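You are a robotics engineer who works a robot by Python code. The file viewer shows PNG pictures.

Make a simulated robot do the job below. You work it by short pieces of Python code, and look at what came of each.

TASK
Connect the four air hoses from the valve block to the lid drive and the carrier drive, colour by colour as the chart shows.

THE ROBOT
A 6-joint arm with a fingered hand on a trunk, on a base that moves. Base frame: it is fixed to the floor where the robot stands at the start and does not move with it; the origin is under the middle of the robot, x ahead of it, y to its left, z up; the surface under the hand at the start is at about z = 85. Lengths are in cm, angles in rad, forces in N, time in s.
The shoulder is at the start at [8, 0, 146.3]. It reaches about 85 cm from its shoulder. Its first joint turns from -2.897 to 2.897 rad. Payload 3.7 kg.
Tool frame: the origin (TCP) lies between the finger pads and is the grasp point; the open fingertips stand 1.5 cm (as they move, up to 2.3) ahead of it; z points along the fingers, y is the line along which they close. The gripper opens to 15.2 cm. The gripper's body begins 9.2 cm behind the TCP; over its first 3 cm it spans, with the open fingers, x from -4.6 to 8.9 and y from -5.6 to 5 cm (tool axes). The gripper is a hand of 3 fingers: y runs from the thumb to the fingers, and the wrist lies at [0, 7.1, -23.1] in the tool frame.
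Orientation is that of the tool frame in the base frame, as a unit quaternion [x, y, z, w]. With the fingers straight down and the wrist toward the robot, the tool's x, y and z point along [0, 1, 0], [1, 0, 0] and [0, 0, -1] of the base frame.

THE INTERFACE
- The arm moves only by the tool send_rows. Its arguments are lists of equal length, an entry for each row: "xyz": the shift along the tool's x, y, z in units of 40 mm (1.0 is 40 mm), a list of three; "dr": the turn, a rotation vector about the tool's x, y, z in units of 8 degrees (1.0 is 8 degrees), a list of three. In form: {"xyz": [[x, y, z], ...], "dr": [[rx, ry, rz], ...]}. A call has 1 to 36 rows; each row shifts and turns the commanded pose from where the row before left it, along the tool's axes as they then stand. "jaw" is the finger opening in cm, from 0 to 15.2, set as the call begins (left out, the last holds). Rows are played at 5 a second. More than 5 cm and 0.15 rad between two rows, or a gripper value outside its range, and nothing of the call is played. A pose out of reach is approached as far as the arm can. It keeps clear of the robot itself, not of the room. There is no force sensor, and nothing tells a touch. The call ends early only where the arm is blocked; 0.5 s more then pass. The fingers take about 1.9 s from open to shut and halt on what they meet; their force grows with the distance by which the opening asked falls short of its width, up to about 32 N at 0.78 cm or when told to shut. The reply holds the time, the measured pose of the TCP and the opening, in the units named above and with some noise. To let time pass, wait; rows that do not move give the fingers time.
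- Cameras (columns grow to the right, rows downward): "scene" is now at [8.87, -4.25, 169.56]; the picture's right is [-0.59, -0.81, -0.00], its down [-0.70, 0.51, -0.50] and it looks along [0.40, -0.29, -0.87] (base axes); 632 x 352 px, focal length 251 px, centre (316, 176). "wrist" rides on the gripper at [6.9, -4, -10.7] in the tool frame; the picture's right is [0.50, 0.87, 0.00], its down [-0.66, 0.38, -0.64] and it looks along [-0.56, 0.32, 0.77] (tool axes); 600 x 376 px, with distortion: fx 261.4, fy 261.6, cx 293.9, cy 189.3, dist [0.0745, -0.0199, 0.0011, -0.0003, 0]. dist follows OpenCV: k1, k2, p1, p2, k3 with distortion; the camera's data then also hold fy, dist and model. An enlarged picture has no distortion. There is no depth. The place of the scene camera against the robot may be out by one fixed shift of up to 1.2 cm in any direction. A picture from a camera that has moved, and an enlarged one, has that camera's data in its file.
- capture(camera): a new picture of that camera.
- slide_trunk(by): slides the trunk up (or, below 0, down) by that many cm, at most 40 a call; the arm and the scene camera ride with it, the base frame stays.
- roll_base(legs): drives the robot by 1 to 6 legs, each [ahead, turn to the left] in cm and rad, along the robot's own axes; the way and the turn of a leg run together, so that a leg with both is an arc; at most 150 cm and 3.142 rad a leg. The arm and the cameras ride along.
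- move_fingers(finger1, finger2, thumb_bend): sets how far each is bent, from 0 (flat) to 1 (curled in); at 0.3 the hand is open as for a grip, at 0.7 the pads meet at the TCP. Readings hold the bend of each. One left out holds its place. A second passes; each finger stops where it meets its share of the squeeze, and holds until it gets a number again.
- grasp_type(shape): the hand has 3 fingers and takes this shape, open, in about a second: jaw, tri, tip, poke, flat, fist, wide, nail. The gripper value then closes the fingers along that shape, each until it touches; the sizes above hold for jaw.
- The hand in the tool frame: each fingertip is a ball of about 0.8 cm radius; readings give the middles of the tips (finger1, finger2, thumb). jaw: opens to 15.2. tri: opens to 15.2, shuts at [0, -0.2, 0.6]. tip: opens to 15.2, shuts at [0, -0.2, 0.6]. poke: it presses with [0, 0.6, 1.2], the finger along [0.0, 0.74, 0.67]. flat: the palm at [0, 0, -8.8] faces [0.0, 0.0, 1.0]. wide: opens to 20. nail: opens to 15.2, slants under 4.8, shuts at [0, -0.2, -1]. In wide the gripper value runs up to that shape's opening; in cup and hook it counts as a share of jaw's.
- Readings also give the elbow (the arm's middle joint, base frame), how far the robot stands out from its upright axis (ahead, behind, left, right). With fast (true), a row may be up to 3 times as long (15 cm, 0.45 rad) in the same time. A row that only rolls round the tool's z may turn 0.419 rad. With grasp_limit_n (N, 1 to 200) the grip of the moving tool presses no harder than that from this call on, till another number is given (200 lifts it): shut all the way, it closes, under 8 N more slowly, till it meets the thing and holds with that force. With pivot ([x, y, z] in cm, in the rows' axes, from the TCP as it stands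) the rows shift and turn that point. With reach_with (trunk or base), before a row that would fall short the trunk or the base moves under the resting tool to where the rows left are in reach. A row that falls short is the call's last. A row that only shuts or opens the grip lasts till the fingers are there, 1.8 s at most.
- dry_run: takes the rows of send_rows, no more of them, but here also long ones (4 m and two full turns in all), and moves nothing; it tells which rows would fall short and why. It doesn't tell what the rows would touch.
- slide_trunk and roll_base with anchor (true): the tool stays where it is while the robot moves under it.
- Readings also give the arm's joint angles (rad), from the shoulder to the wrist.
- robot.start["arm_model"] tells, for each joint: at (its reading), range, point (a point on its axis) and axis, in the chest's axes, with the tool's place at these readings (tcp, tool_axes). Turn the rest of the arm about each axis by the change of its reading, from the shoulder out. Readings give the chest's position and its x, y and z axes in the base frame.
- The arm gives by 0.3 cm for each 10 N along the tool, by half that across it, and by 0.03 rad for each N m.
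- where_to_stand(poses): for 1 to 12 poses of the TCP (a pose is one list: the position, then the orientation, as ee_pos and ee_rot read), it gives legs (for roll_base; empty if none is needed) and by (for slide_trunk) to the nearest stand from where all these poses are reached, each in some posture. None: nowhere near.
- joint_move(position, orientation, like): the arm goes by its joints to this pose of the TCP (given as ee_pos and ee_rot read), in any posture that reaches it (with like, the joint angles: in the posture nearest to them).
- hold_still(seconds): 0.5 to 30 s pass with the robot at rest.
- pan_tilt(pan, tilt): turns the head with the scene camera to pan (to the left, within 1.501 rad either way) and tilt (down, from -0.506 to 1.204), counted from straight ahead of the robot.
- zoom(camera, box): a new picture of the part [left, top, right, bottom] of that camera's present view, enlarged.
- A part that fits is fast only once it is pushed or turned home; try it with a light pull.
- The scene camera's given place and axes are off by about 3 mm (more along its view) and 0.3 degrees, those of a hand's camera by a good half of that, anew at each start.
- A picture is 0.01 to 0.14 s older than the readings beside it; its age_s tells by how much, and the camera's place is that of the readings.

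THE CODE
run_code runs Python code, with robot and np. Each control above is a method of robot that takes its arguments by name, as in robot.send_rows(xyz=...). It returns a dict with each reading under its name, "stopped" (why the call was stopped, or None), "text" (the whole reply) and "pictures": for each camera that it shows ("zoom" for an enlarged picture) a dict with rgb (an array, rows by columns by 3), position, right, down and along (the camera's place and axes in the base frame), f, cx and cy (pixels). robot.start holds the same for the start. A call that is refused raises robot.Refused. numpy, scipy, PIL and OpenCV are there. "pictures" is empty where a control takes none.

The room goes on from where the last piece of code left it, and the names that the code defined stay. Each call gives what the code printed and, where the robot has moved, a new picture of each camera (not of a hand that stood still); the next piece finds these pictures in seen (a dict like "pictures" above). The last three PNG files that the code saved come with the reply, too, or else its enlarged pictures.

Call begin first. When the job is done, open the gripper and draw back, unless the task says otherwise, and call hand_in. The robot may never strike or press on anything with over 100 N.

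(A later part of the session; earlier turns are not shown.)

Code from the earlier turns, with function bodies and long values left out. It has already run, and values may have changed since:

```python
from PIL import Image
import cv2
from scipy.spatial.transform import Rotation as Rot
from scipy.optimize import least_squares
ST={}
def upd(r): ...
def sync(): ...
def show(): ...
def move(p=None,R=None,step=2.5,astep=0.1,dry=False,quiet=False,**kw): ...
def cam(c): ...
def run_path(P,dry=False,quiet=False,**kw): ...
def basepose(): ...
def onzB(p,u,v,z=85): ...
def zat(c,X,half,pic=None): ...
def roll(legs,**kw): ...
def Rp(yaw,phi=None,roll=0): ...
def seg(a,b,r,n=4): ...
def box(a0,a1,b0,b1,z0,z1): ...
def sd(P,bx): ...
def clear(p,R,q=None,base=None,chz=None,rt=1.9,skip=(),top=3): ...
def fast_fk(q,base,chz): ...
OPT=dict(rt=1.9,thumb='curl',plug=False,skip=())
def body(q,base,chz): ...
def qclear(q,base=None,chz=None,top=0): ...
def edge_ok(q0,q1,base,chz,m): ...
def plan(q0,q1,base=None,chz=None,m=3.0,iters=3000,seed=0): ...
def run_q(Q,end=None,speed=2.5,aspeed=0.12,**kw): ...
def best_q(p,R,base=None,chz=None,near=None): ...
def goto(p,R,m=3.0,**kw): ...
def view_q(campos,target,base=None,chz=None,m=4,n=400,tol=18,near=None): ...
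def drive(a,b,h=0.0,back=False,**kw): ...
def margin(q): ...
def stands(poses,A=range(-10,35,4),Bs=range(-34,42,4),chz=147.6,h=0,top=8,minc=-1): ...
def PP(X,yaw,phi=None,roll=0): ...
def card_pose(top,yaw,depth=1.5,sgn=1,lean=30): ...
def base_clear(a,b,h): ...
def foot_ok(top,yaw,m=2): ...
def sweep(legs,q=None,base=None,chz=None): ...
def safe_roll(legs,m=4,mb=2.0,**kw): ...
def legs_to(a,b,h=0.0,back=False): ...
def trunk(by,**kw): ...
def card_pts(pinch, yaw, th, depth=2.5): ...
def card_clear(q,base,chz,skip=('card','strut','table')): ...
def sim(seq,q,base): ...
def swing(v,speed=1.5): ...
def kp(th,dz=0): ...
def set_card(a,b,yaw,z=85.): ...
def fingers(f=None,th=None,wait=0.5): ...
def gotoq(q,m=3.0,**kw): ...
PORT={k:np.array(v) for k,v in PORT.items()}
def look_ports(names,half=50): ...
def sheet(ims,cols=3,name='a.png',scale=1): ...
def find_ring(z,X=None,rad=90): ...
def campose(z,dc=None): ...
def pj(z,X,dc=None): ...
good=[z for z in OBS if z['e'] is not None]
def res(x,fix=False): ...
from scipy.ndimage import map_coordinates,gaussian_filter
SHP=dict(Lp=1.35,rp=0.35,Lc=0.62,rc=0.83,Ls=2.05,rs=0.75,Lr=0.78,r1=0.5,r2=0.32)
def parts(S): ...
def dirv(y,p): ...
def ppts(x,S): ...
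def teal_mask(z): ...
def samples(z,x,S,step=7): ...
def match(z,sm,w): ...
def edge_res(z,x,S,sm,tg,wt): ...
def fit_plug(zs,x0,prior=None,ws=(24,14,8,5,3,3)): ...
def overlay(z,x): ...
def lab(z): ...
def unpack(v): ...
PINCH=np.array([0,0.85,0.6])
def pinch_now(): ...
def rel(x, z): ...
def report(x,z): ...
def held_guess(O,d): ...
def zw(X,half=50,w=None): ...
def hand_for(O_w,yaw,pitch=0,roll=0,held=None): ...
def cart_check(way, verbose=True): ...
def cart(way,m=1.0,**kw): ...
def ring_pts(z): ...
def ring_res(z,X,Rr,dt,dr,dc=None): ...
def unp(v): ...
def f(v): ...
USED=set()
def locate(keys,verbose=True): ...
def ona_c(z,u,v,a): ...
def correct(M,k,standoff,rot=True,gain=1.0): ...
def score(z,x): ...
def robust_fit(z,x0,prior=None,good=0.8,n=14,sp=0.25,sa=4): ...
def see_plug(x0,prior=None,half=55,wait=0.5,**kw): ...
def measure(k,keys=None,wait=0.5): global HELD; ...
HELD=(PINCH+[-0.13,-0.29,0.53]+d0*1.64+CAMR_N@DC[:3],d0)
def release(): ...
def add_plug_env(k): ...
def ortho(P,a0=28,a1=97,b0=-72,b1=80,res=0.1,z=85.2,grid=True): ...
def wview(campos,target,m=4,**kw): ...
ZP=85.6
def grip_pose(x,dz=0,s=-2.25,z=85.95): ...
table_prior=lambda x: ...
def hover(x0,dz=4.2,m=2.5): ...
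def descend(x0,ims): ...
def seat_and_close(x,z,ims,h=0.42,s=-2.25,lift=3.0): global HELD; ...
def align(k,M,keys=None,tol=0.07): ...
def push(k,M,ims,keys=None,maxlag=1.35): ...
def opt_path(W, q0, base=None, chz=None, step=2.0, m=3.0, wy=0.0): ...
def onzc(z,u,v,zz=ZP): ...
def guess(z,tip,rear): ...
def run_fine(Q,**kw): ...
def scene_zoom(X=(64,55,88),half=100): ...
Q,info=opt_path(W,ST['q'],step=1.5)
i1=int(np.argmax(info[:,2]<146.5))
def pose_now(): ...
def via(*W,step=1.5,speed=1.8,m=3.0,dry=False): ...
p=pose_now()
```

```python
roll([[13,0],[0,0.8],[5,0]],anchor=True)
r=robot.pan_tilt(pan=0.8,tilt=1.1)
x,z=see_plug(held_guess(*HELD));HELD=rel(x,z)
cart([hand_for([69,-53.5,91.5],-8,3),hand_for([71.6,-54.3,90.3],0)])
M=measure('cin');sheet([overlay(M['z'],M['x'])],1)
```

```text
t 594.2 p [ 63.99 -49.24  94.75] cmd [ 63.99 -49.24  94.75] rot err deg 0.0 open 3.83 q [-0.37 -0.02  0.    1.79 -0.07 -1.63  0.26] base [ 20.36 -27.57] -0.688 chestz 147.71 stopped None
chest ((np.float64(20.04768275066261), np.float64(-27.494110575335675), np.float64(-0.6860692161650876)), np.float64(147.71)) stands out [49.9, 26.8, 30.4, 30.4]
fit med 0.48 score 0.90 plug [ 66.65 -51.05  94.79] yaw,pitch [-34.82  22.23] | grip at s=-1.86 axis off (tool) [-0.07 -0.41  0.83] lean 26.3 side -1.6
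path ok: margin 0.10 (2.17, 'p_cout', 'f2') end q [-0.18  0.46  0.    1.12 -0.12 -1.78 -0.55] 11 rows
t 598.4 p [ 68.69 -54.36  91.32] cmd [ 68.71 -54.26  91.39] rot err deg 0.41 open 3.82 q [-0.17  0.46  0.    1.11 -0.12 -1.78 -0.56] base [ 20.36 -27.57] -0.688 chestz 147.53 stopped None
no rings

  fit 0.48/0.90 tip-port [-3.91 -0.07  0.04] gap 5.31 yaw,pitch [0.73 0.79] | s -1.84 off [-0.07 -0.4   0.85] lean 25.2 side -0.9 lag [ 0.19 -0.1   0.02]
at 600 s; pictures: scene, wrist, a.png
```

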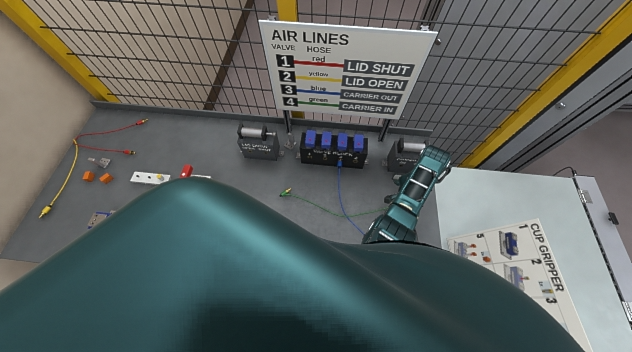

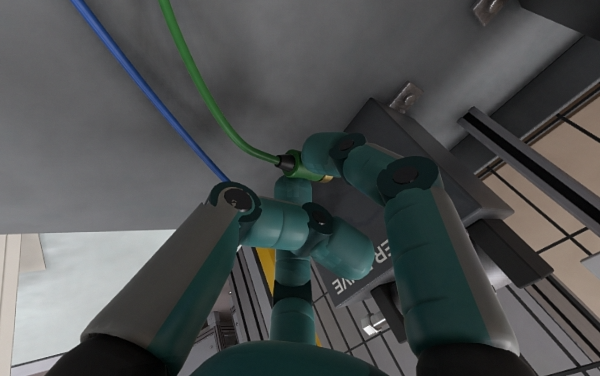

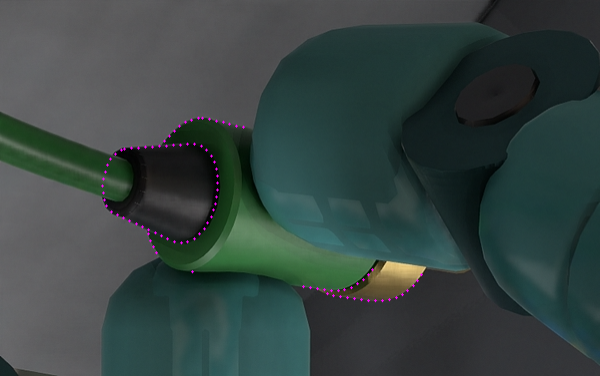

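```python
def regrasp(O_w,yaw,ims):
    global HELD
    cart([hand_for([O_w[0],O_w[1],88.5],yaw,1)],m=-1)
    x,z=see_plug(held_guess(*HELD));HELD=rel(x,z)
    move(*hand_for([O_w[0],O_w[1],ZP+0.02],yaw,1.3),step=0.7,quiet=True)
    x,z=see_plug(held_guess(*HELD));HELD=rel(x,z)
    fingers(0.635,wait=1.5);OPT.update(rt=2.2,plug=False)
    x,z=see_plug(x,table_prior);ims.append(overlay(z,x));assert score(z,x)>0.6
    move(*grip_pose(x,0.25),quiet=True)
    x,z=see_plug(x,table_prior)
    return seat_and_close(x,z,ims)
ims=[];x,z=regrasp([70,-50],-10,ims);sheet(ims,3)
```

```text
path ok: margin 0.14 (2.96, 'p_cout', 'f2') end q [-0.28  0.33  0.    1.27 -0.06 -1.82 -0.26] 5 rows
t 600.9 p [ 67.22 -49.35  89.46] cmd [ 67.17 -49.44  89.58] rot err deg 0.35 open 3.58 q [-0.28  0.33  0.    1.25 -0.06 -1.82 -0.25] base [ 20.36 -27.57] -0.688 chestz 147.56 stopped None
fit med 0.16 score 0.47 plug [ 70.19 -51.61  88.92] yaw,pitch [ 0.22 38.14] | grip at s=-1.18 axis off (tool) [-1.77  0.57  1.5 ] lean -12.5 side 7.4
fit med 0.05 score 0.15 plug [ 69.33 -48.36  89.58] yaw,pitch [35.21 38.55] | grip at s=-1.50 axis off (tool) [-0.38 -0.3  -0.69] lean -45.1 side 35.6
bend [0.63, 0.63, 1.0] [[1.88, 1.12, 0.57], [-1.94, 1.14, 0.62], [-0.05, 2.99, -3.97]]
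fit med 0.06 score 0.16 plug [ 69.29 -49.09  89.74] yaw,pitch [52.84 40.94] | grip at s=-1.17 axis off (tool) [-1.03  0.28 -0.96] lean -59.9 side 43.2
Traceback (most recent call last):
  File "code105", line 13, in <module>
    ims=[];x,z=regrasp([70,-50],-10,ims);sheet(ims,3)
               ~~~~~~~^^^^^^^^^^^^^^^^^^
  File "code105", line 9, in regrasp
    x,z=see_plug(x,table_prior);ims.append(overlay(z,x));assert score(z,x)>0.6
                                                                ^^^^^^^^^^^^^^
AssertionError
at 607 s; pictures: scene, wrist, 852_zoom.png, 856_zoom.png, 861_zoom.png
```

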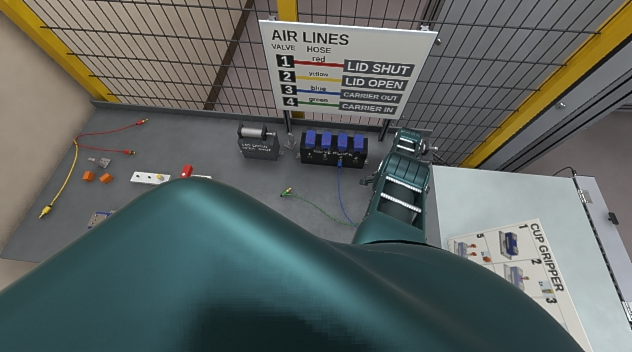

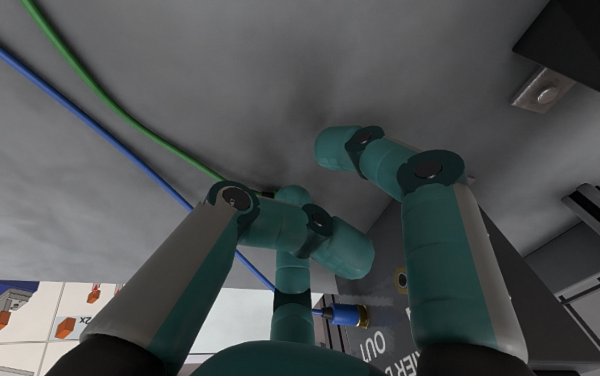

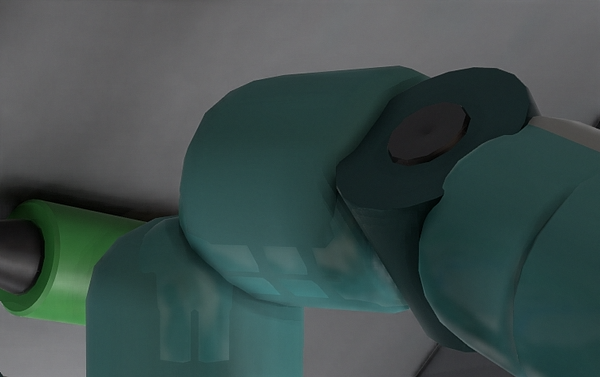

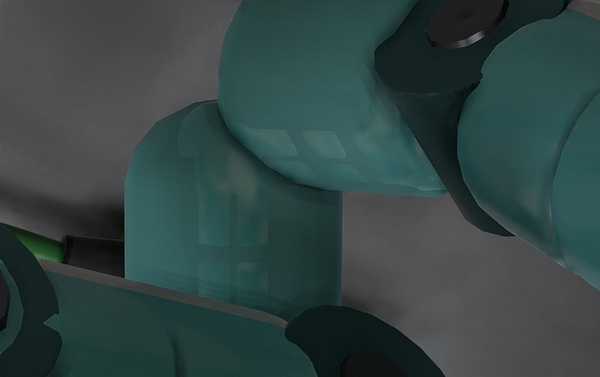

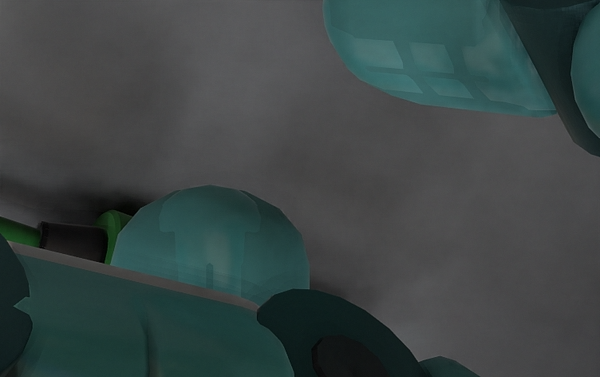

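```python
show();print(pose_now(),np.degrees(np.arcsin(ST['cR'][2,0])));OPT.update(rt=2.2,plug=False);print(qclear(ST['q'],top=4))
_see=see_plug
def see_plug(x0,prior=None,**kw):
    x,z=_see(x0,prior,**kw)
    if score(z,x)<0.62:
        Image.fromarray(overlay(z,x)).save('bad.png');raise RuntimeError('bad fit')
    return x,z
```

```text
t 606.9 p [ 67.99 -48.44  88.53] cmd [ 68.45 -47.71  87.84] rot err deg 17.26 open 3.73 q [-0.34  0.83  0.    0.27 -0.07 -1.69 -0.09] base [ 20.36 -27.57] -0.688 chestz 147.57 stopped None
(np.float64(69.13129847123035), np.float64(-47.95840024702104), np.float64(87.08733585487938), np.float64(-38.882805350184796), np.float64(-17.484245192415358)) -2.6965637452543567
[(2.21, 'table', 'f1'), (4.98, 'valve', 'f1'), (5.4, 'p_cout', 'f2'), (6.16, 'car', 'th')]
at 607 s; pictures: none, as the robot has not moved
```

```python
sync()
def settle_check():
    e=np.linalg.norm(ST['p']-ST['cp']);a=np.degrees(Rot.from_matrix(ST['cR'].T@ST['R']).magnitude())
    if e>2.0 or a>3: print('FELL SHORT',e,a,ST['r']['text'][:300]);sync();raise RuntimeError('short')
_move=move;_run_path=run_path
def move(*a,**k):
    r=_move(*a,**k);settle_check();return r
def run_path(P,dry=False,**k):
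    r=_run_path(P,dry,**k)
    if not dry: settle_check()
    return r
move(*PP([68,-50,91],-15,20),step=1.5,astep=0.06)
fingers(0.615);OPT.update(rt=2.6)
cart([PP([67.5,-52,90.5],-15)])
upd(robot.hold_still(seconds=1));w=cam('wrist')
```

```text
t 608.3 p [ 66.9  -49.79  91.32] cmd [ 67.03 -49.74  91.27] rot err deg 0.27 open 3.73 q [-0.29  0.41  0.    1.21 -0.05 -1.97 -0.15] base [ 20.36 -27.57] -0.688 chestz 147.57 stopped None
bend [0.61, 0.61, 1.0] [[2.22, 1.3, 0.58], [-2.16, 1.19, 0.67], [0.04, 2.92, -3.98]]
path ok: margin 0.05 (4.98, 'p_cout', 'f2') end q [-0.22  0.28  0.    1.36 -0.04 -1.81 -0.21] 4 rows
t 611.6 p [ 66.35 -51.69  90.7 ] cmd [ 66.5  -51.73  90.59] rot err deg 0.38 open 3.84 q [-0.22  0.28  0.    1.36 -0.03 -1.81 -0.2 ] base [ 20.36 -27.57] -0.688 chestz 147.57 stopped None
at 613 s; pictures: scene, wrist
```

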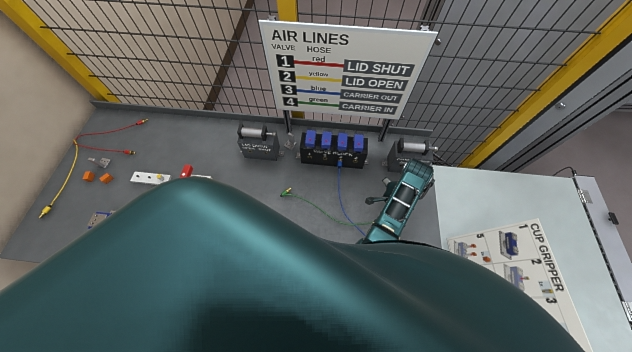

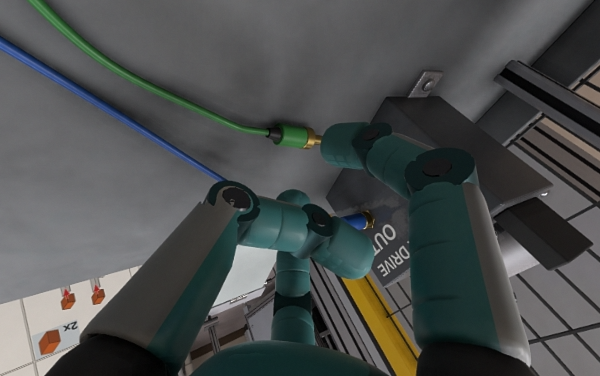

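```python
z=zw(onzB(w,295,137,ZP),55,w);xg=guess(w,(321,141),(268,133))
x,z=see_plug(xg,table_prior);xg=x.copy()
def tips_rel(x,z):
    O,d=rel(x,z);T=np.array(ST['r']['fingertips'][:2]);Wp=z['tp']+T@z['tR'].T
    dd=dirv(x[3],x[4]);s=(Wp-x[:3])@dd;off=Wp-x[:3]-np.outer(s,dd);return s,off[:,2],off@np.array([-np.sin(x[3]),np.cos(x[3]),0])
for phi in (30,18,6):
    X=xg[:3]+dirv(xg[3],0)*-2.1;X[2]=86.9
    if phi==30: cart([PP(X+[0,0,1.5],np.degrees(xg[3]),phi)],m=-1);fingers(0.635)
    c=cart_check([PP(X,np.degrees(xg[3]),phi)])
    if c is None: break
    run_path(c[0],quiet=True)
    for zz in (86.2,85.95,85.7,85.45):
        X[2]=zz;move(*PP(X,np.degrees(xg[3]),phi),quiet=True);upd(robot.hold_still(seconds=0.5))
        z=zw(x[:3]-dirv(x[3],0),55);x,med,fr=robust_fit(z,x,table_prior)
        O,d=rel(x,z);s=(PINCH-O)@d;off=z['tR']@(O+d*s-PINCH)
        print(phi,zz,'score %.2f pinch above axis %.2f'%(fr,-off[2]),'tips',*tips_rel(x,z))
    X[2]=86.9;move(*PP(X,np.degrees(xg[3]),phi),quiet=True)
sheet([overlay(z,x)],1)
```

```text
len 5.023272088823549
fit med 0.35 score 0.96 plug [ 70.57 -53.73  85.6 ] yaw,pitch [-12.11   1.09] | grip at s=-3.50 axis off (tool) [-1.04 -2.36  4.4 ] lean 28.8 side 3.2
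path ok: margin 0.21 (2.92, 'table', 'f1') end q [-0.19  0.34  0.    1.19 -0.05 -1.7  -0.28] 3 rows
t 613.9 p [ 67.36 -53.13  88.47] cmd [ 67.51 -53.07  88.49] rot err deg 0.15 open 3.8 q [-0.19  0.34  0.    1.18 -0.04 -1.69 -0.28] base [ 20.36 -27.57] -0.688 chestz 147.74 stopped None
bend [0.63, 0.63, 1.0] [[1.84, 1.06, 0.57], [-1.9, 1.04, 0.64], [-0.01, 2.92, -3.89]]
path ok: margin 0.34 (1.42, 'table', 'f1') end q [-0.2   0.36  0.    1.1  -0.05 -1.63 -0.28] 2 rows
30 86.2 score 0.94 pinch above axis 0.56 tips [-2.13 -2.14] [0.69 0.61] [ 1.77 -1.96]
30 85.95 score 0.93 pinch above axis 0.42 tips [-2.12 -2.12] [0.55 0.47] [ 1.78 -1.96]
30 85.7 score 0.93 pinch above axis 0.42 tips [-1.87 -2.01] [0.48 0.4 ] [ 1.82 -1.91]
30 85.45 score 0.92 pinch above axis 0.38 tips [-2.   -1.87] [0.46 0.49] [ 1.75 -1.92]
path ok: margin 0.25 (1.34, 'table', 'f1') end q [-0.23  0.55  0.    0.8  -0.09 -1.72 -0.25] 4 rows
18 86.2 score 0.95 pinch above axis 0.66 tips [-1.91 -1.86] [0.68 0.75] [ 1.91 -1.88]
18 85.95 score 0.94 pinch above axis 0.45 tips [-1.91 -1.86] [0.47 0.54] [ 1.91 -1.88]
18 85.7 score 0.94 pinch above axis 0.36 tips [-2.06 -1.89] [0.44 0.48] [ 1.59 -2.01]
18 85.45 score 0.92 pinch above axis 0.39 tips [-1.98 -1.77] [0.46 0.43] [ 1.68 -2.03]
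no ik at [ 67.6  -53.09  87.34] q [-0.23  0.65  0.    0.61 -0.11 -1.7  -0.23]
at 628 s; pictures: scene, wrist, a.png
```

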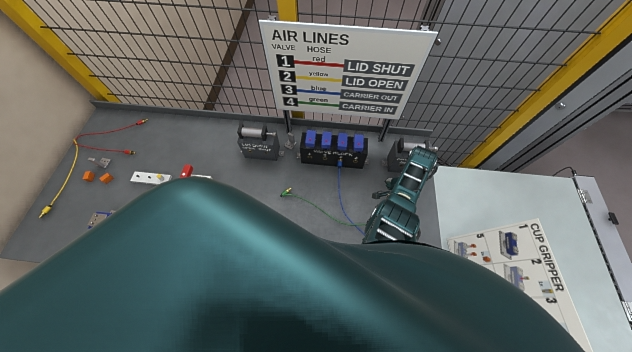

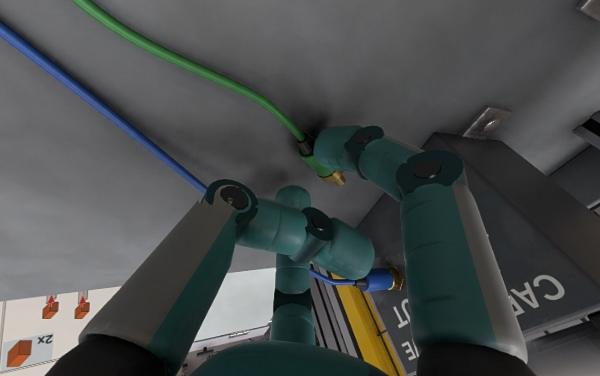

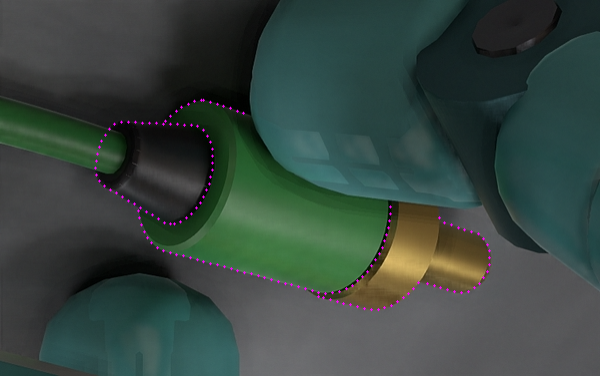

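```python
move(ST['cp']+[0,0,2.0],quiet=True);fingers(0.615)
cart([PP([67.5,-51,90.5],-30)])
upd(robot.hold_still(seconds=4));w=cam('wrist')
```

```text
bend [0.61, 0.61, 1.0] [[2.16, 1.32, 0.56], [-2.17, 1.3, 0.64], [0.09, 3.04, -3.93]]
path ok: margin 0.12 (3.27, 'p_cout', 'f2') end q [-0.29  0.27  0.    1.38  0.02 -1.82  0.13] 6 rows
t 631.8 p [ 66.42 -50.47  90.65] cmd [ 66.6  -50.48  90.59] rot err deg 0.39 open 3.82 q [-0.28  0.27  0.    1.38  0.02 -1.83  0.12] base [ 20.36 -27.57] -0.688 chestz 147.7 stopped None
at 636 s; pictures: scene, wrist
```

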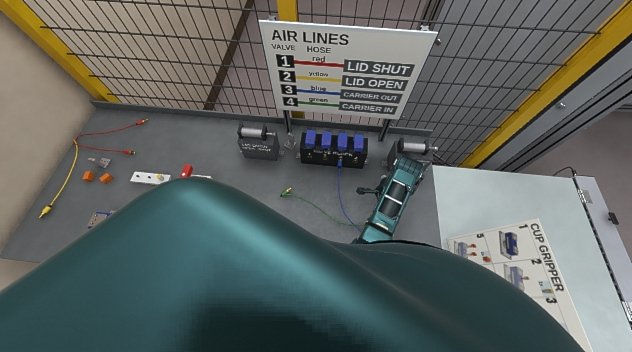

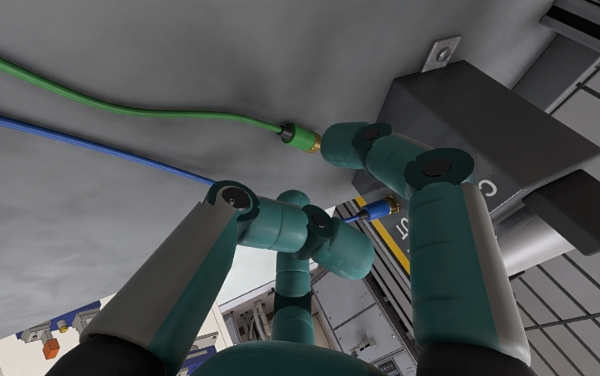

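```python
xg=guess(w,(326,148),(282,128));print(xg[:3],np.degrees(xg[3]))
cart([grip_pose(xg,4.0)],m=-1)
ims=[];x,z=descend(xg,ims);x,z=seat_and_close(x,z,ims);sheet(ims,2)
```

```text
len 5.321372532865082
[ 70.84 -54.73  85.6 ] -40.36682965848958
path ok: margin 0.17 (3.94, 'car', 'f1') end q [-0.28  0.35  0.    1.22  0.05 -1.74  0.3 ] 4 rows
t 636.8 p [ 68.09 -52.61  89.88] cmd [ 68.34 -52.6   90.04] rot err deg 0.55 open 3.82 q [-0.28  0.35  0.    1.22  0.05 -1.75  0.3 ] base [ 20.36 -27.57] -0.688 chestz 147.7 stopped None
fit med 0.47 score 0.97 plug [ 70.62 -54.27  85.59] yaw,pitch [-37.88   1.23] | grip at s=-1.75 axis off (tool) [ 0.32 -2.08  3.82] lean 28.4 side 2.6
path ok: margin 0.27 (2.97, 'table', 'f1') end q [-0.28  0.35  0.    1.18  0.04 -1.69  0.26] 2 rows
t 637.8 p [ 67.74 -52.36  88.66] cmd [ 68.03 -52.25  88.54] rot err deg 0.33 open 3.83 q [-0.27  0.35  0.    1.18  0.04 -1.7   0.25] base [ 20.36 -27.57] -0.688 chestz 147.7 stopped None
fit med 0.45 score 0.94 plug [ 70.66 -54.27  85.57] yaw,pitch [-37.95   1.2 ] | grip at s=-2.33 axis off (tool) [ 0.07 -0.48  0.88] lean 28.5 side 0.1
fit med 0.41 score 0.92 plug [ 70.6  -54.26  85.62] yaw,pitch [-38.09   1.01] | grip at s=-2.20 axis off (tool) [ 0.08 -0.24  0.43] lean 28.6 side -0.0
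bend [0.65, 0.66, 1.0] [[1.55, 0.89, 0.54], [-1.39, 0.79, 0.39], [-0.01, 3.03, -3.98]]
bend [0.65, 0.68, 1.0] [[1.49, 0.84, 0.69], [-0.93, 0.64, 0.55], [-0.01, 3.03, -3.98]]
fit med 0.44 score 0.88 plug [ 70.38 -54.39  85.6 ] yaw,pitch [-46.13   1.3 ] | grip at s=-2.05 axis off (tool) [ 0.13 -0.31  0.6 ] lean 28.5 side -8.2
fit med 0.35 score 0.92 plug [ 70.32 -54.46  88.19] yaw,pitch [-47.83   1.67] | grip at s=-2.13 axis off (tool) [ 0.1  -0.37  0.73] lean 27.9 side -9.7
[[1.49, 0.84, 0.69], [-0.93, 0.64, 0.55], [-0.04, 3.07, -3.96]]
at 647 s; pictures: scene, wrist, a.png
```

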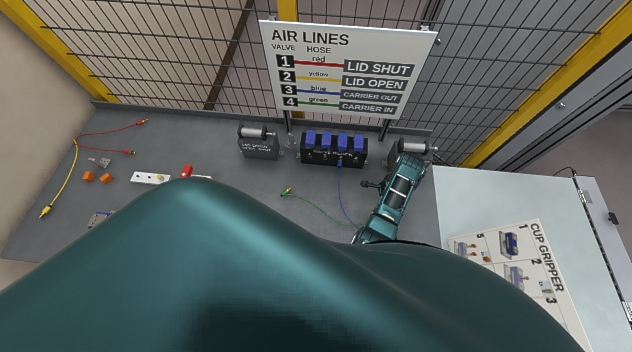

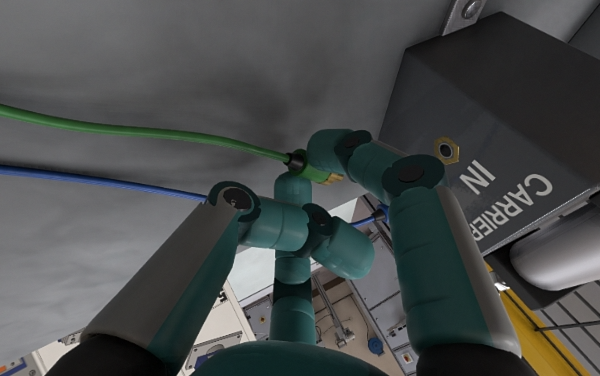

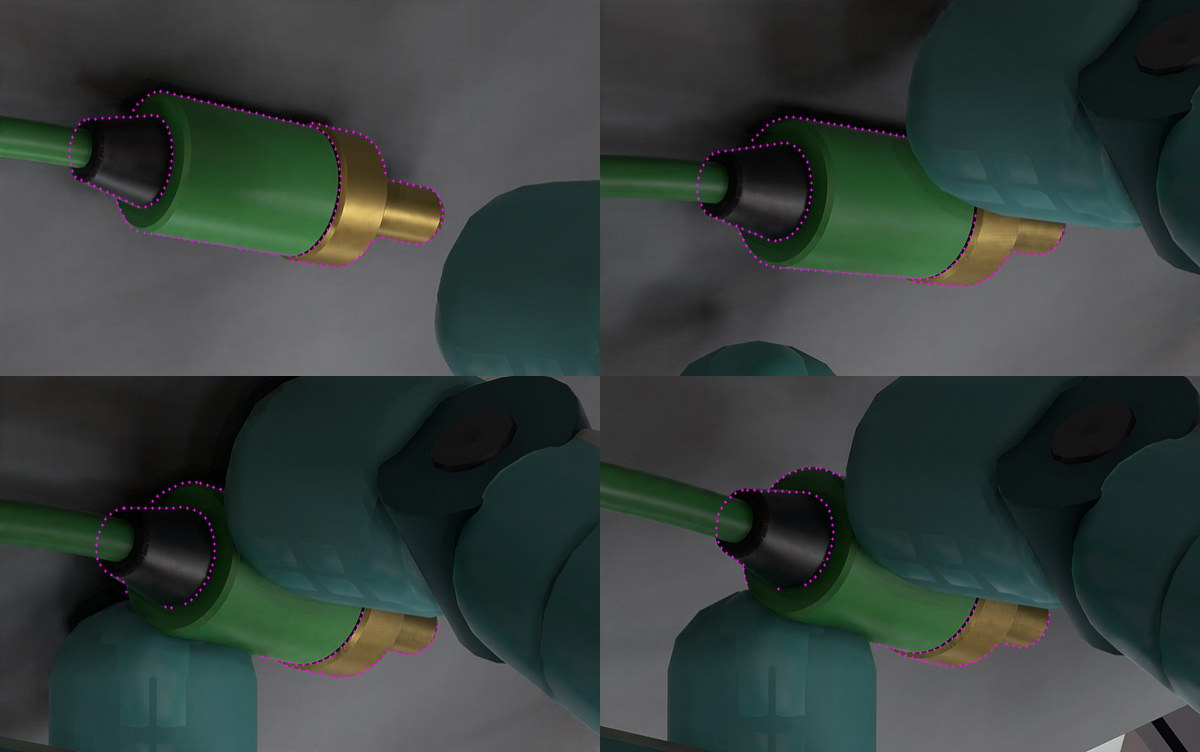

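```python
def brass_mask(z):
    im=cv2.GaussianBlur(z['rgb'],(0,0),0.8).astype(np.float32)
    return (((im[...,0]-im[...,2])/(im.sum(2)+30)>0.13)&(im[...,1]>im[...,2]+8)).astype(np.uint8)
for z in [g for g in good if max(g['e'][1])>85][:6]:
    cs,hi=cv2.findContours(brass_mask(z),cv2.RETR_CCOMP,cv2.CHAIN_APPROX_NONE)
    C=ona_c(z,*z['e'][0],77.1);out=[]
    for c in cs:
        if cv2.pointPolygonTest(c,z['e'][0],False)>0:
            P=np.array([ona_c(z,*p,77.1)[1:] for p in c[::3,0]])-C[1:];r_=np.linalg.norm(P,axis=1);t=np.arctan2(P[:,1],P[:,0])
            f=lambda v:np.max([(P-v[2:])@[np.cos(v[1]+k*np.pi/3),np.sin(v[1]+k*np.pi/3)] for k in range(6)],0)-v[0]
            s=min((least_squares(f,[r_.min(),t0,0,0]) for t0 in (0,0.5)),key=lambda s:s.cost);out.append((s.x*[1,57.3,1,1]).round(3).tolist())
    print(z['name'],out)
```

```text
v2 [[0.827, -0.188, 0.004, -0.0], [0.536, -0.047, -0.006, 0.001]]
v2 [[0.819, -0.052, -0.006, -0.005], [0.533, 0.047, -0.011, -0.002]]
v3 [[0.818, -0.022, 0.003, -0.004], [0.533, -0.15, -0.007, -0.001]]
v2 [[0.826, -0.096, -0.012, 0.005], [0.533, 0.043, -0.011, -0.002]]
v1 [[0.832, -0.168, -0.012, 0.004], [0.537, -0.024, -0.011, -0.003]]
v1 [[0.821, 0.186, 0.0, -0.006], [0.534, -0.014, -0.007, -0.003]]
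at 647 s; pictures: none, as the robot has not moved
```

```python
def hex_samples():
    P=[];N=[];SG=[]
    for ap,sg in ((0.822,-1),(0.535,1)):
        for k in range(6):
            n=np.array([np.cos(k*np.pi/3),np.sin(k*np.pi/3)]);t=np.array([-n[1],n[0]])
            for s in np.linspace(-0.5,0.5,9)*ap: P.append(n*ap+t*s);N.append(n);SG.append(sg)
    return np.array(P),np.array(N),np.array(SG)
HP,HN,HSG=hex_samples()
def hex_locate(z,k,x=None):
    if 'teal' not in z: z['teal']=teal_mask(z)
    occ=z['teal'].astype(np.uint8)
    if x is not None:
        for n_,P in enumerate(ppts(x,SHP)):
            if n_==0:
                P=P[P[:,0]<77.2]
                if len(P)<5: continue
            h=cv2.convexHull(pj(z,P)[0].astype(np.int32));cv2.fillConvexPoly(occ,h,1);cv2.polylines(occ,[h],True,1,9)
    I=np.stack([gaussian_filter(z['rgb'][...,c].astype(np.float32),1.2) for c in range(3)],2);ch=(I[...,0]-I[...,2])/(I.sum(2)+30)
    X=PORT[k]+np.c_[np.zeros(len(HP)),HP];Nn=np.c_[np.zeros(len(HP)),HN];H,Wd=occ.shape
    def vis(U):
        ok=(U[:,0]>4)&(U[:,0]<Wd-5)&(U[:,1]>4)&(U[:,1]<H-5);o=ok.copy();o[ok]=occ[U[ok,1].astype(int),U[ok,0].astype(int)]==0;return o
    smp=lambda U:map_coordinates(ch,[U[:,1],U[:,0]],order=1,mode='nearest')
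    o,Rc=campose(z);best=(0,np.zeros(3))
    for du in np.arange(-0.33,0.34,0.03):
        for dv in np.arange(-0.33,0.34,0.03):
            dt=Rc[:,0]*du+Rc[:,1]*dv;U=pj(z,X-dt)[0];v=vis(U)
            sc=np.clip((smp(pj(z,X-dt+Nn*0.04)[0])-smp(pj(z,X-dt-Nn*0.04)[0]))*HSG,-0.12,0.12)[v].sum()
            if sc>best[0]: best=(sc,dt)
    dt=best[1]
    for it in range(2):
        ts=np.linspace(-0.06,0.06,25);Pr=np.array([smp(pj(z,X-dt+Nn*t)[0]) for t in ts]).T;g=np.gradient(Pr,axis=1)*HSG[:,None]
        i=g.argmax(1);v=vis(pj(z,X-dt)[0])&((Pr[:,-1]-Pr[:,0])*HSG>0.06)
        if v.sum()<12: print('hex not seen',end=' ');return None
        T=pj(z,X-dt+Nn*ts[i][:,None])[0][v]
        D=np.c_[(T[:,0]-z['cx'])/z['f'],(T[:,1]-z['cy'])/z['f'],np.ones(len(T))]@Rc.T
        def f(dt):
            P=(o+dt)+D*((PORT[k][0]-o[0]-dt[0])/D[:,0])[:,None]
            return np.r_[((P-X[v])*Nn[v]).sum(1)/0.035,dt/0.1]
        s=least_squares(f,dt,loss='soft_l1');dt=s.x
    print('hex n=%d dt'%v.sum(),dt,'res %.3f'%(np.std(s.fun[:-3])*0.035),end=' ');z['hexpts']=pj(z,X-dt)[0][v]
    return dt
def measure(k,keys=None,wait=0.5):
    global HELD
    upd(robot.hold_still(seconds=wait))
    x0=held_guess(*HELD);z=zw(x0[:3]-dirv(x0[3],x0[4])*0.5,60)
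    x0[:3]=z['tp']+z['tR']@HELD[0]
    x,med,fr=robust_fit(z,x0)
    if fr<0.62: Image.fromarray(overlay(z,x)).save('bad.png');raise RuntimeError('bad fit %.2f'%fr)
    HELD=rel(x,z)
    near=[n for n in PORT if abs(PORT[n][1]-PORT[k][1])<12]
    dt,Z=locate(near)
    dh=hex_locate(z,k,x) if PORT[k][0]-x[0]<3.2 else None
    if not Z and dh is not None: dt=dh
    O=x[:3]+dt;d=dirv(x[3],x[4]);tip=O+d*SHP['Lp'];O_,d_=HELD;s=(PINCH-O_)@d_
    print('\n  fit %.2f tip-port'%fr,tip-PORT[k],'gap %.2f'%(PORT[k][0]-O[0]),'yaw,pitch',np.degrees(x[3:]),'| s %.2f off %.2f'%(s,np.linalg.norm((O_+d_*s-PINCH)[1:])),'lean %.1f side %.1f'%(np.degrees(np.arctan2(d_[2],d_[1])),np.degrees(np.arcsin(d_[0]))),'lag',z['tp']+dt-ST['cp'])
    return dict(O=O,d=d,tip=tip,z=z,x=x,dt=dt,fr=fr)
_ov=overlay
def overlay(z,x):
    im=_ov(z,x)
    for u in z.get('hexpts',[]): cv2.circle(im,(int(round(u[0])),int(round(u[1]))),1,(0,255,255),-1)
    return im
cart([hand_for([71,-54,90.3],-20),hand_for([72.5,-54.3,90.3],0)])
M=measure('cin');M=align('cin',M);sheet([overlay(M['z'],M['x'])],1,scale=1.4)
```

```text
path ok: margin 0.15 (1.66, 'p_cout', 'f2') end q [-0.16  0.48  0.    1.07 -0.13 -1.71 -0.71] 13 rows
t 649.5 p [ 69.22 -54.65  91.41] cmd [ 69.36 -54.58  91.24] rot err deg 0.3 open 3.85 q [-0.15  0.47  0.    1.08 -0.14 -1.72 -0.71] base [ 20.36 -27.57] -0.688 chestz 147.64 stopped None
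no rings

  fit 0.93 tip-port [-3.21 -0.    0.08] gap 4.61 yaw,pitch [-0.22  0.62] | s -2.14 off 0.86 lean 27.0 side -9.9 lag [-0.03  0.03  0.09]
no rings
hex n=50 dt [-0.01 -0.12 -0.08] res 0.012 
  fit 0.91 tip-port [-1.26 -0.14 -0.23] gap 2.66 yaw,pitch [-0.45 -0.29] | s -2.12 off 0.84 lean 27.3 side -10.1 lag [ 0.04 -0.08 -0.13]
no rings
hex n=38 dt [ 0.04 -0.05 -0.01] res 0.017 
  fit 0.93 tip-port [-0.54  0.01  0.08] gap 1.95 yaw,pitch [0.24 0.48] | s -2.13 off 0.85 lean 27.0 side -9.8 lag [-0.13 -0.08 -0.08]
no rings
hex n=38 dt [-0.01  0.02 -0.04] res 0.016 
  fit 0.94 tip-port [-0.29  0.03  0.04] gap 1.70 yaw,pitch [0.08 0.48] | s -2.11 off 0.84 lean 27.1 side -9.9 lag [-0.11 -0.05 -0.06]
at 654 s; pictures: scene, wrist, a.png
```

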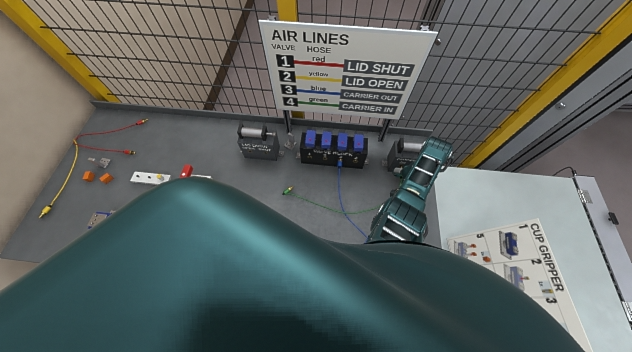

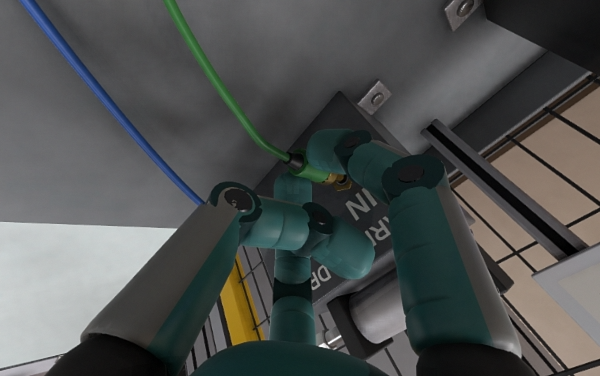

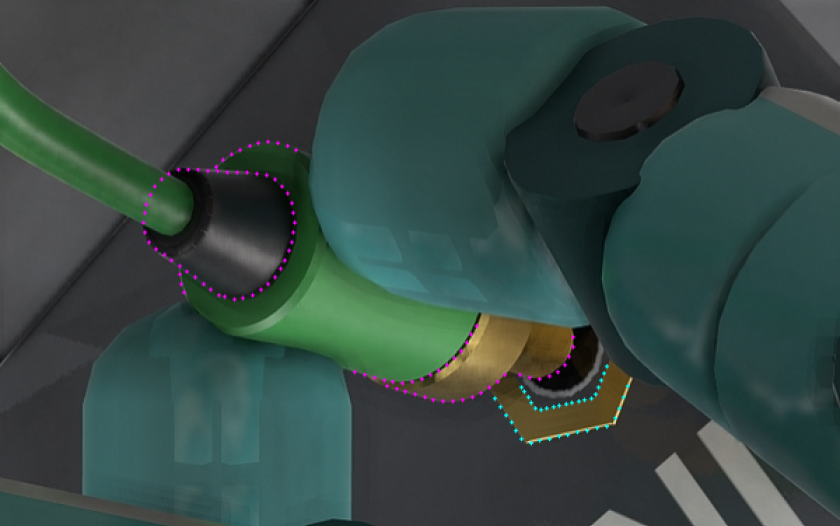

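```python
gap=lambda M,k:PORT[k][0]-M['O'][0]
lagf=lambda M:M['z']['tp']+M['dt']-ST['cp']
def straighten(M,g=0.6):
    # shift the hand sideways so that the plug, pivoting at the port, comes square
    y,p=M['x'][3:];return np.clip(np.array([0,np.sin(y),np.sin(p)])*2.6*g,-0.15,0.15)
def enter(k,M,ims):
    e=M['tip']-PORT[k]
    move(ST['cp']+[0.3-e[0],-e[1]*0.5,-e[2]*0.5],step=0.3,quiet=True);M=measure(k);ims.append(overlay(M['z'],M['x']))
    assert gap(M,k)<1.3,'not entered'
    for i in range(3):
        move(ST['cp']+[min(0.5,max(0.2,gap(M,k)-0.55)),0,0]+straighten(M),step=0.3,quiet=True);M=measure(k)
        if gap(M,k)<0.75 or lagf(M)[0]<-0.45: break
    ims.append(overlay(M['z'],M['x']));return M
def regrip(k,M,ims):
    global HELD
    lag=lagf(M);move(ST['cp']+[min(0,lag[0]+0.1),0,0],quiet=True)
    fingers(0.645,wait=0.5);M=measure(k)
    want=M['O']-M['d']*2.15+[0,0,0.05];have=M['z']['tp']+M['dt']+M['z']['tR']@PINCH
    X=M['x'].copy();Rn=Rp(0)
    p0,R0=ST['cp'].copy(),ST['cR'].copy();pin=p0+R0@PINCH+want-have
    move(pin-Rn@PINCH,Rn,step=0.4,astep=0.05,quiet=True)
    x,z=see_plug(X);HELD=rel(x,z);ims.append(overlay(z,x))
    fingers(0.74,wait=1.0);M=measure(k);ims.append(overlay(M['z'],M['x']));print(ST['r']['fingertips']);return M
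ims=[];M=enter('cin',M,ims);M=regrip('cin',M,ims);sheet(ims,2)
```

```text
no rings
hex n=35 dt [ 0.01 -0.03 -0.09] res 0.021 
  fit 0.91 tip-port [ 0.18 -0.03  0.04] gap 1.23 yaw,pitch [-0.19 -0.2 ] | s -2.08 off 0.82 lean 27.7 side -10.3 lag [-0.19 -0.09 -0.02]
no rings
hex n=36 dt [ 0.02 -0.04 -0.06] res 0.021 
  fit 0.87 tip-port [ 0.58 -0.05 -0.07] gap 0.82 yaw,pitch [-0.84  0.4 ] | s -2.06 off 0.85 lean 27.0 side -10.9 lag [-0.27 -0.08 -0.13]
no rings
hex n=28 dt [-0.01 -0.04 -0.07] res 0.022 
  fit 0.90 tip-port [ 0.94 -0.06 -0.08] gap 0.46 yaw,pitch [-0.13  0.97] | s -2.10 off 0.91 lean 26.4 side -10.3 lag [-0.23 -0.08 -0.13]
bend [0.64, 0.64, 1.0] [[1.79, 1.02, 0.65], [-1.74, 1.03, 0.57], [0.03, 3.0, -4.02]]
no rings
hex n=30 dt [-0.  0. -0.] res 0.023 
  fit 0.90 tip-port [0.74 0.01 0.01] gap 0.66 yaw,pitch [0.5  0.24] | s -1.98 off 0.90 lean 27.2 side -9.6 lag [-0.17 -0.05 -0.  ]
fit med 0.46 score 0.88 plug [ 76.45 -54.37  90.28] yaw,pitch [0.65 0.26] | grip at s=-2.15 axis off (tool) [-0.02 -0.04  0.07] lean 29.3 side 0.6
bend [0.66, 0.67, 1.0] [[1.3, 0.79, 0.68], [-1.26, 0.76, 0.74], [0.0, 2.96, -4.06]]
no rings
hex n=21 dt [0.05 0.05 0.  ] res 0.018 
  fit 0.90 tip-port [ 0.83 -0.04 -0.03] gap 0.57 yaw,pitch [1.44 3.35] | s -2.13 off 0.28 lean 26.3 side 1.3 lag [-0.06 -0.05  0.  ]
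[[1.3, 0.79, 0.68], [-1.26, 0.76, 0.74], [-0.05, 3.02, -3.9]]
at 665 s; pictures: scene, wrist, a.png
```

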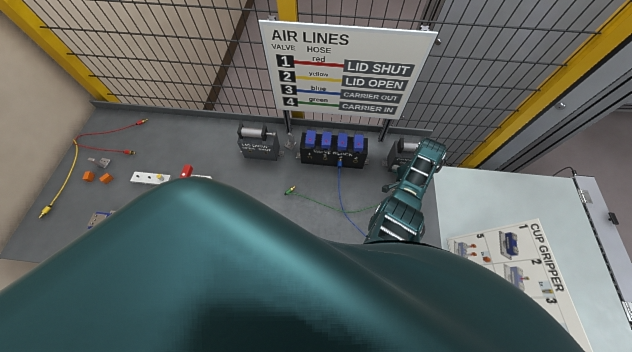

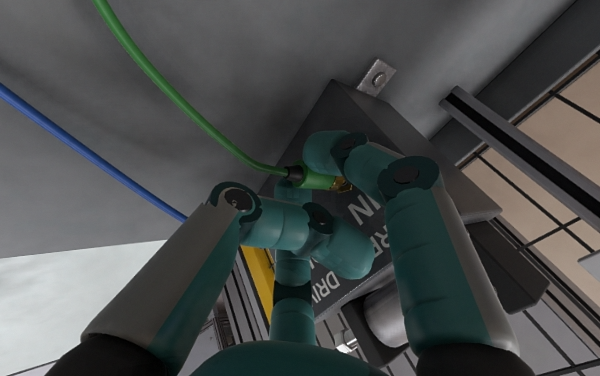

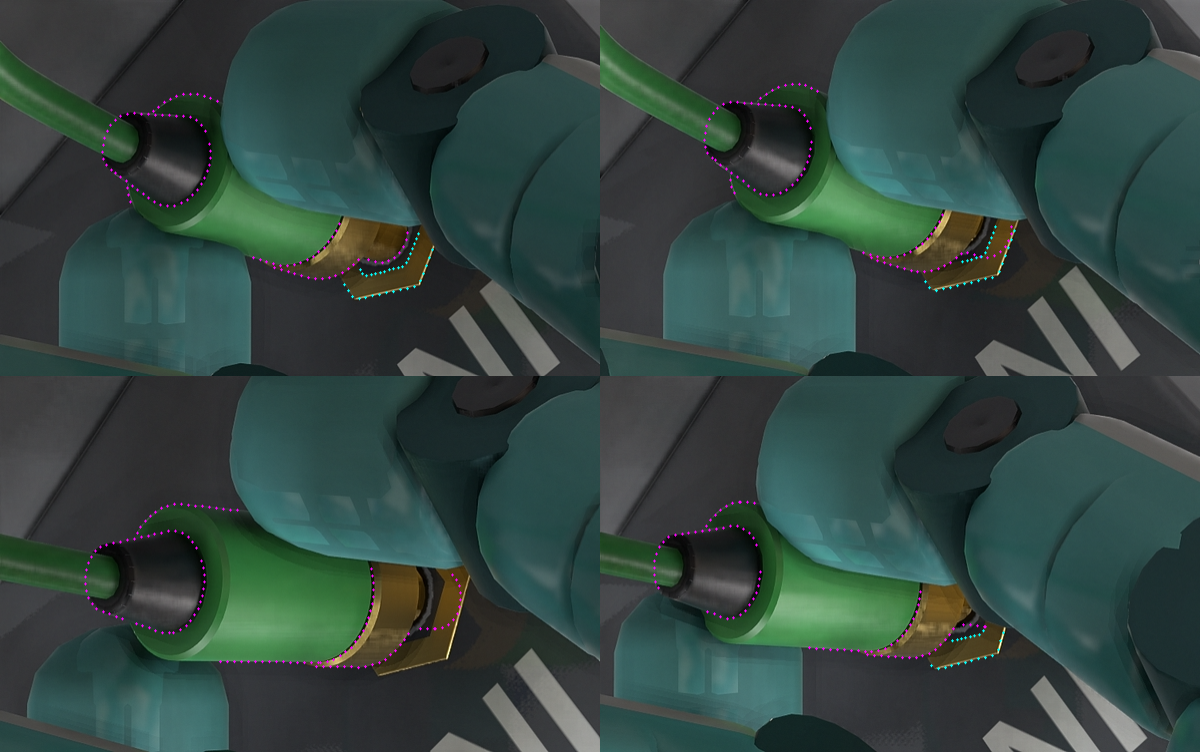

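```python
def home(k,M,ims,maxlag=1.6):
    move(ST['cp']+straighten(M,1.0),quiet=True);M=measure(k)
    for i in range(12):
        assert np.abs(np.degrees(M['x'][3:])).max()<7,'tilted'
        assert -lagf(M)[0]<maxlag,'too stiff'
        g0=gap(M,k);move(ST['cp']+[0.25,0,0]+straighten(M),step=0.3,quiet=True);M=measure(k)
        if gap(M,k)<0.13: break
    ims.append(overlay(M['z'],M['x']));assert gap(M,k)<0.13,'not home'
    move(ST['cp']+[0.2,0,0],quiet=True);M=measure(k)
    lag=lagf(M);move(ST['cp']+[lag[0]-0.05,lag[1]*0.5,lag[2]*0.5],step=0.3,quiet=True);M=measure(k)
    move(ST['cp']+[-0.4,0,0],step=0.2,quiet=True);M=measure(k);ims.append(overlay(M['z'],M['x']))
    print('PULL TEST',gap(M,k)<0.15,'gap %.2f'%gap(M,k),'pull lag %.2f'%lagf(M)[0])
    move(ST['cp']+[0.35,0,0],quiet=True)
    return M
ims=[];M=home('cin',M,ims);sheet(ims,2)
```

```text
no rings
hex n=22 dt [-0.  0. -0.] res 0.022 
  fit 0.93 tip-port [ 0.87 -0.05 -0.07] gap 0.53 yaw,pitch [1.45 2.26] | s -2.14 off 0.29 lean 27.3 side 1.3 lag [-0.04 -0.12 -0.12]
no rings
hex n=21 dt [-0.03 -0.03 -0.12] res 0.020 
  fit 0.93 tip-port [ 0.93 -0.09 -0.08] gap 0.47 yaw,pitch [-0.22  1.23] | s -2.10 off 0.30 lean 28.3 side -0.2 lag [-0.18 -0.1  -0.11]
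no rings
hex n=21 dt [-0.05 -0.18 -0.05] res 0.020 
  fit 0.91 tip-port [ 0.91 -0.05 -0.05] gap 0.49 yaw,pitch [-0.33  0.58] | s -2.05 off 0.29 lean 28.8 side -0.3 lag [-0.4  -0.06 -0.08]
no rings
hex n=19 dt [-0.01  0.06 -0.18] res 0.017 
  fit 0.91 tip-port [ 0.93 -0.01 -0.02] gap 0.47 yaw,pitch [ 0.1  -0.01] | s -2.00 off 0.27 lean 29.3 side 0.1 lag [-0.58 -0.05 -0.05]
no rings
hex n=21 dt [-0.08 -0.04 -0.08] res 0.012 
  fit 0.93 tip-port [ 1.01  0.01 -0.  ] gap 0.40 yaw,pitch [0.09 0.59] | s -1.98 off 0.27 lean 28.6 side 0.1 lag [-0.73 -0.03 -0.07]
no rings
hex n=21 dt [-0.07 -0.03 -0.06] res 0.010 
  fit 0.94 tip-port [ 1.14 -0.04 -0.04] gap 0.27 yaw,pitch [-0.25  1.26] | s -1.96 off 0.27 lean 27.8 side -0.2 lag [-0.84 -0.05 -0.16]
no rings
hex not seen 
  fit 0.88 tip-port [ 1.48  0.01 -0.06] gap -0.08 yaw,pitch [0.16 0.5 ] | s -1.99 off 0.29 lean 28.5 side 0.2 lag [-0.77 -0.01 -0.15]
no rings
hex not seen 
  fit 0.90 tip-port [ 1.51 -0.01 -0.09] gap -0.11 yaw,pitch [0.14 0.71] | s -2.00 off 0.30 lean 28.2 side 0.2 lag [-0.95 -0.   -0.17]
no rings
hex not seen 
  fit 0.82 tip-port [ 1.6  -0.04 -0.03] gap -0.20 yaw,pitch [0.97 1.26] | s -2.13 off 0.36 lean 28.3 side 0.9 lag [ 0.   -0.07 -0.02]
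no rings
hex not seen 
  fit 0.85 tip-port [ 1.41 -0.09 -0.02] gap -0.00 yaw,pitch [0.87 0.16] | s -2.19 off 0.34 lean 29.6 side 0.8 lag [ 0.16 -0.14  0.03]
PULL TEST True gap -0.00 pull lag 0.16
at 677 s; pictures: scene, wrist, a.png
```

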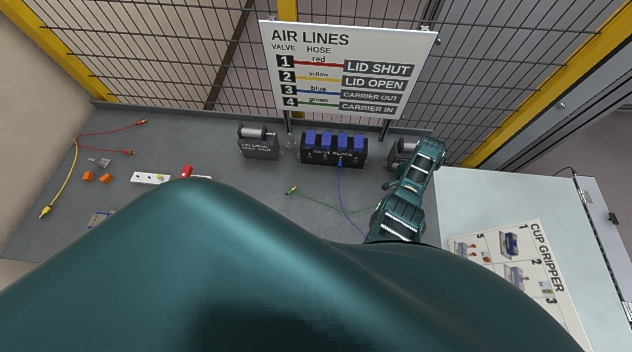

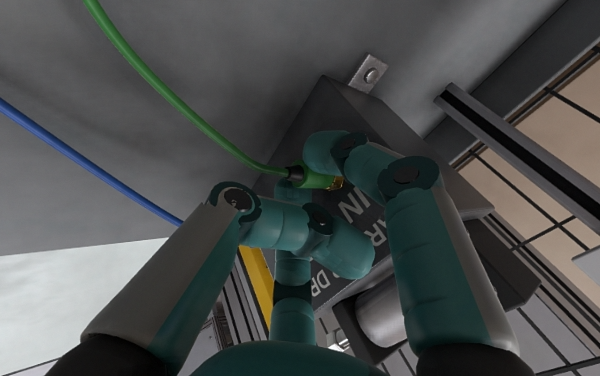

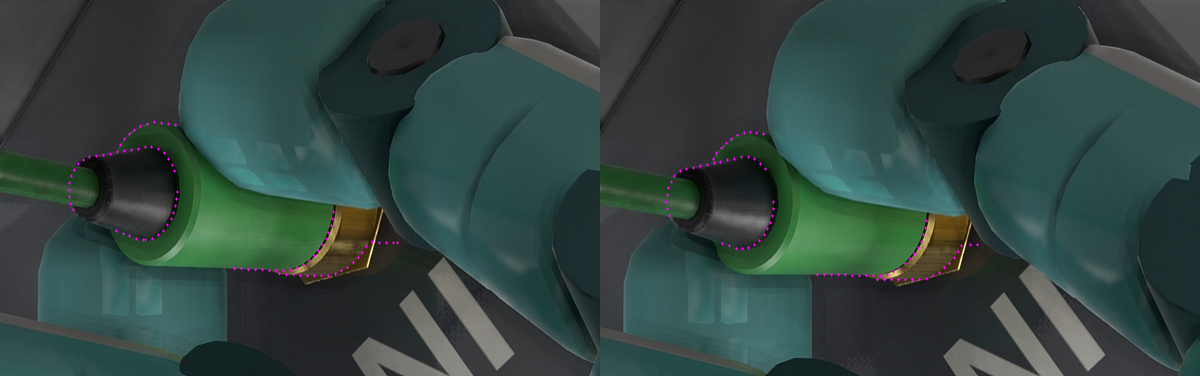

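```python
def finish(k):
    release();USED.add(k);add_plug_env(k)
    z=zw(PORT[k]-[1.5,0,0],60);x,med,fr=robust_fit(z,np.r_[PORT[k],0,0]);print(k,'seat',x[:3]-PORT[k],np.degrees(x[3:]),'%.2f'%fr)
    Image.fromarray(z['rgb']).save('b.png')
finish('cin')
def scene_find(X,half=32):
    z=zat('scene',X,half);Image.fromarray(z['rgb']).resize((1264,704),Image.LANCZOS).save('a.png');return z
zs=scene_find([60,-11,85.6])
```

```text
bend [0.64, 0.64, 1.0] [[1.61, 1.03, 0.5], [-1.73, 1.01, 0.58], [-0.03, 2.99, -4.02]]
bend [0.61, 0.61, 1.0] [[2.17, 1.39, 0.6], [-2.21, 1.26, 0.6], [0.02, 3.04, -3.9]]
path ok: margin 0.24 (1.19, 'car', 'f2') end q [-0.19  0.48  0.    1.16 -0.05 -1.73 -0.5 ] 4 rows
t 681.3 p [ 72.87 -54.24  94.03] cmd [ 72.97 -54.16  94.07] rot err deg 0.43 open 3.88 q [-0.19  0.48  0.    1.16 -0.05 -1.74 -0.5 ] base [ 20.36 -27.57] -0.688 chestz 147.67 stopped None
cin seat [ 0.09  0.13 -0.08] [ 0.25 -0.1 ] 0.93
at 681 s; pictures: scene, wrist, b.png, a.png
```

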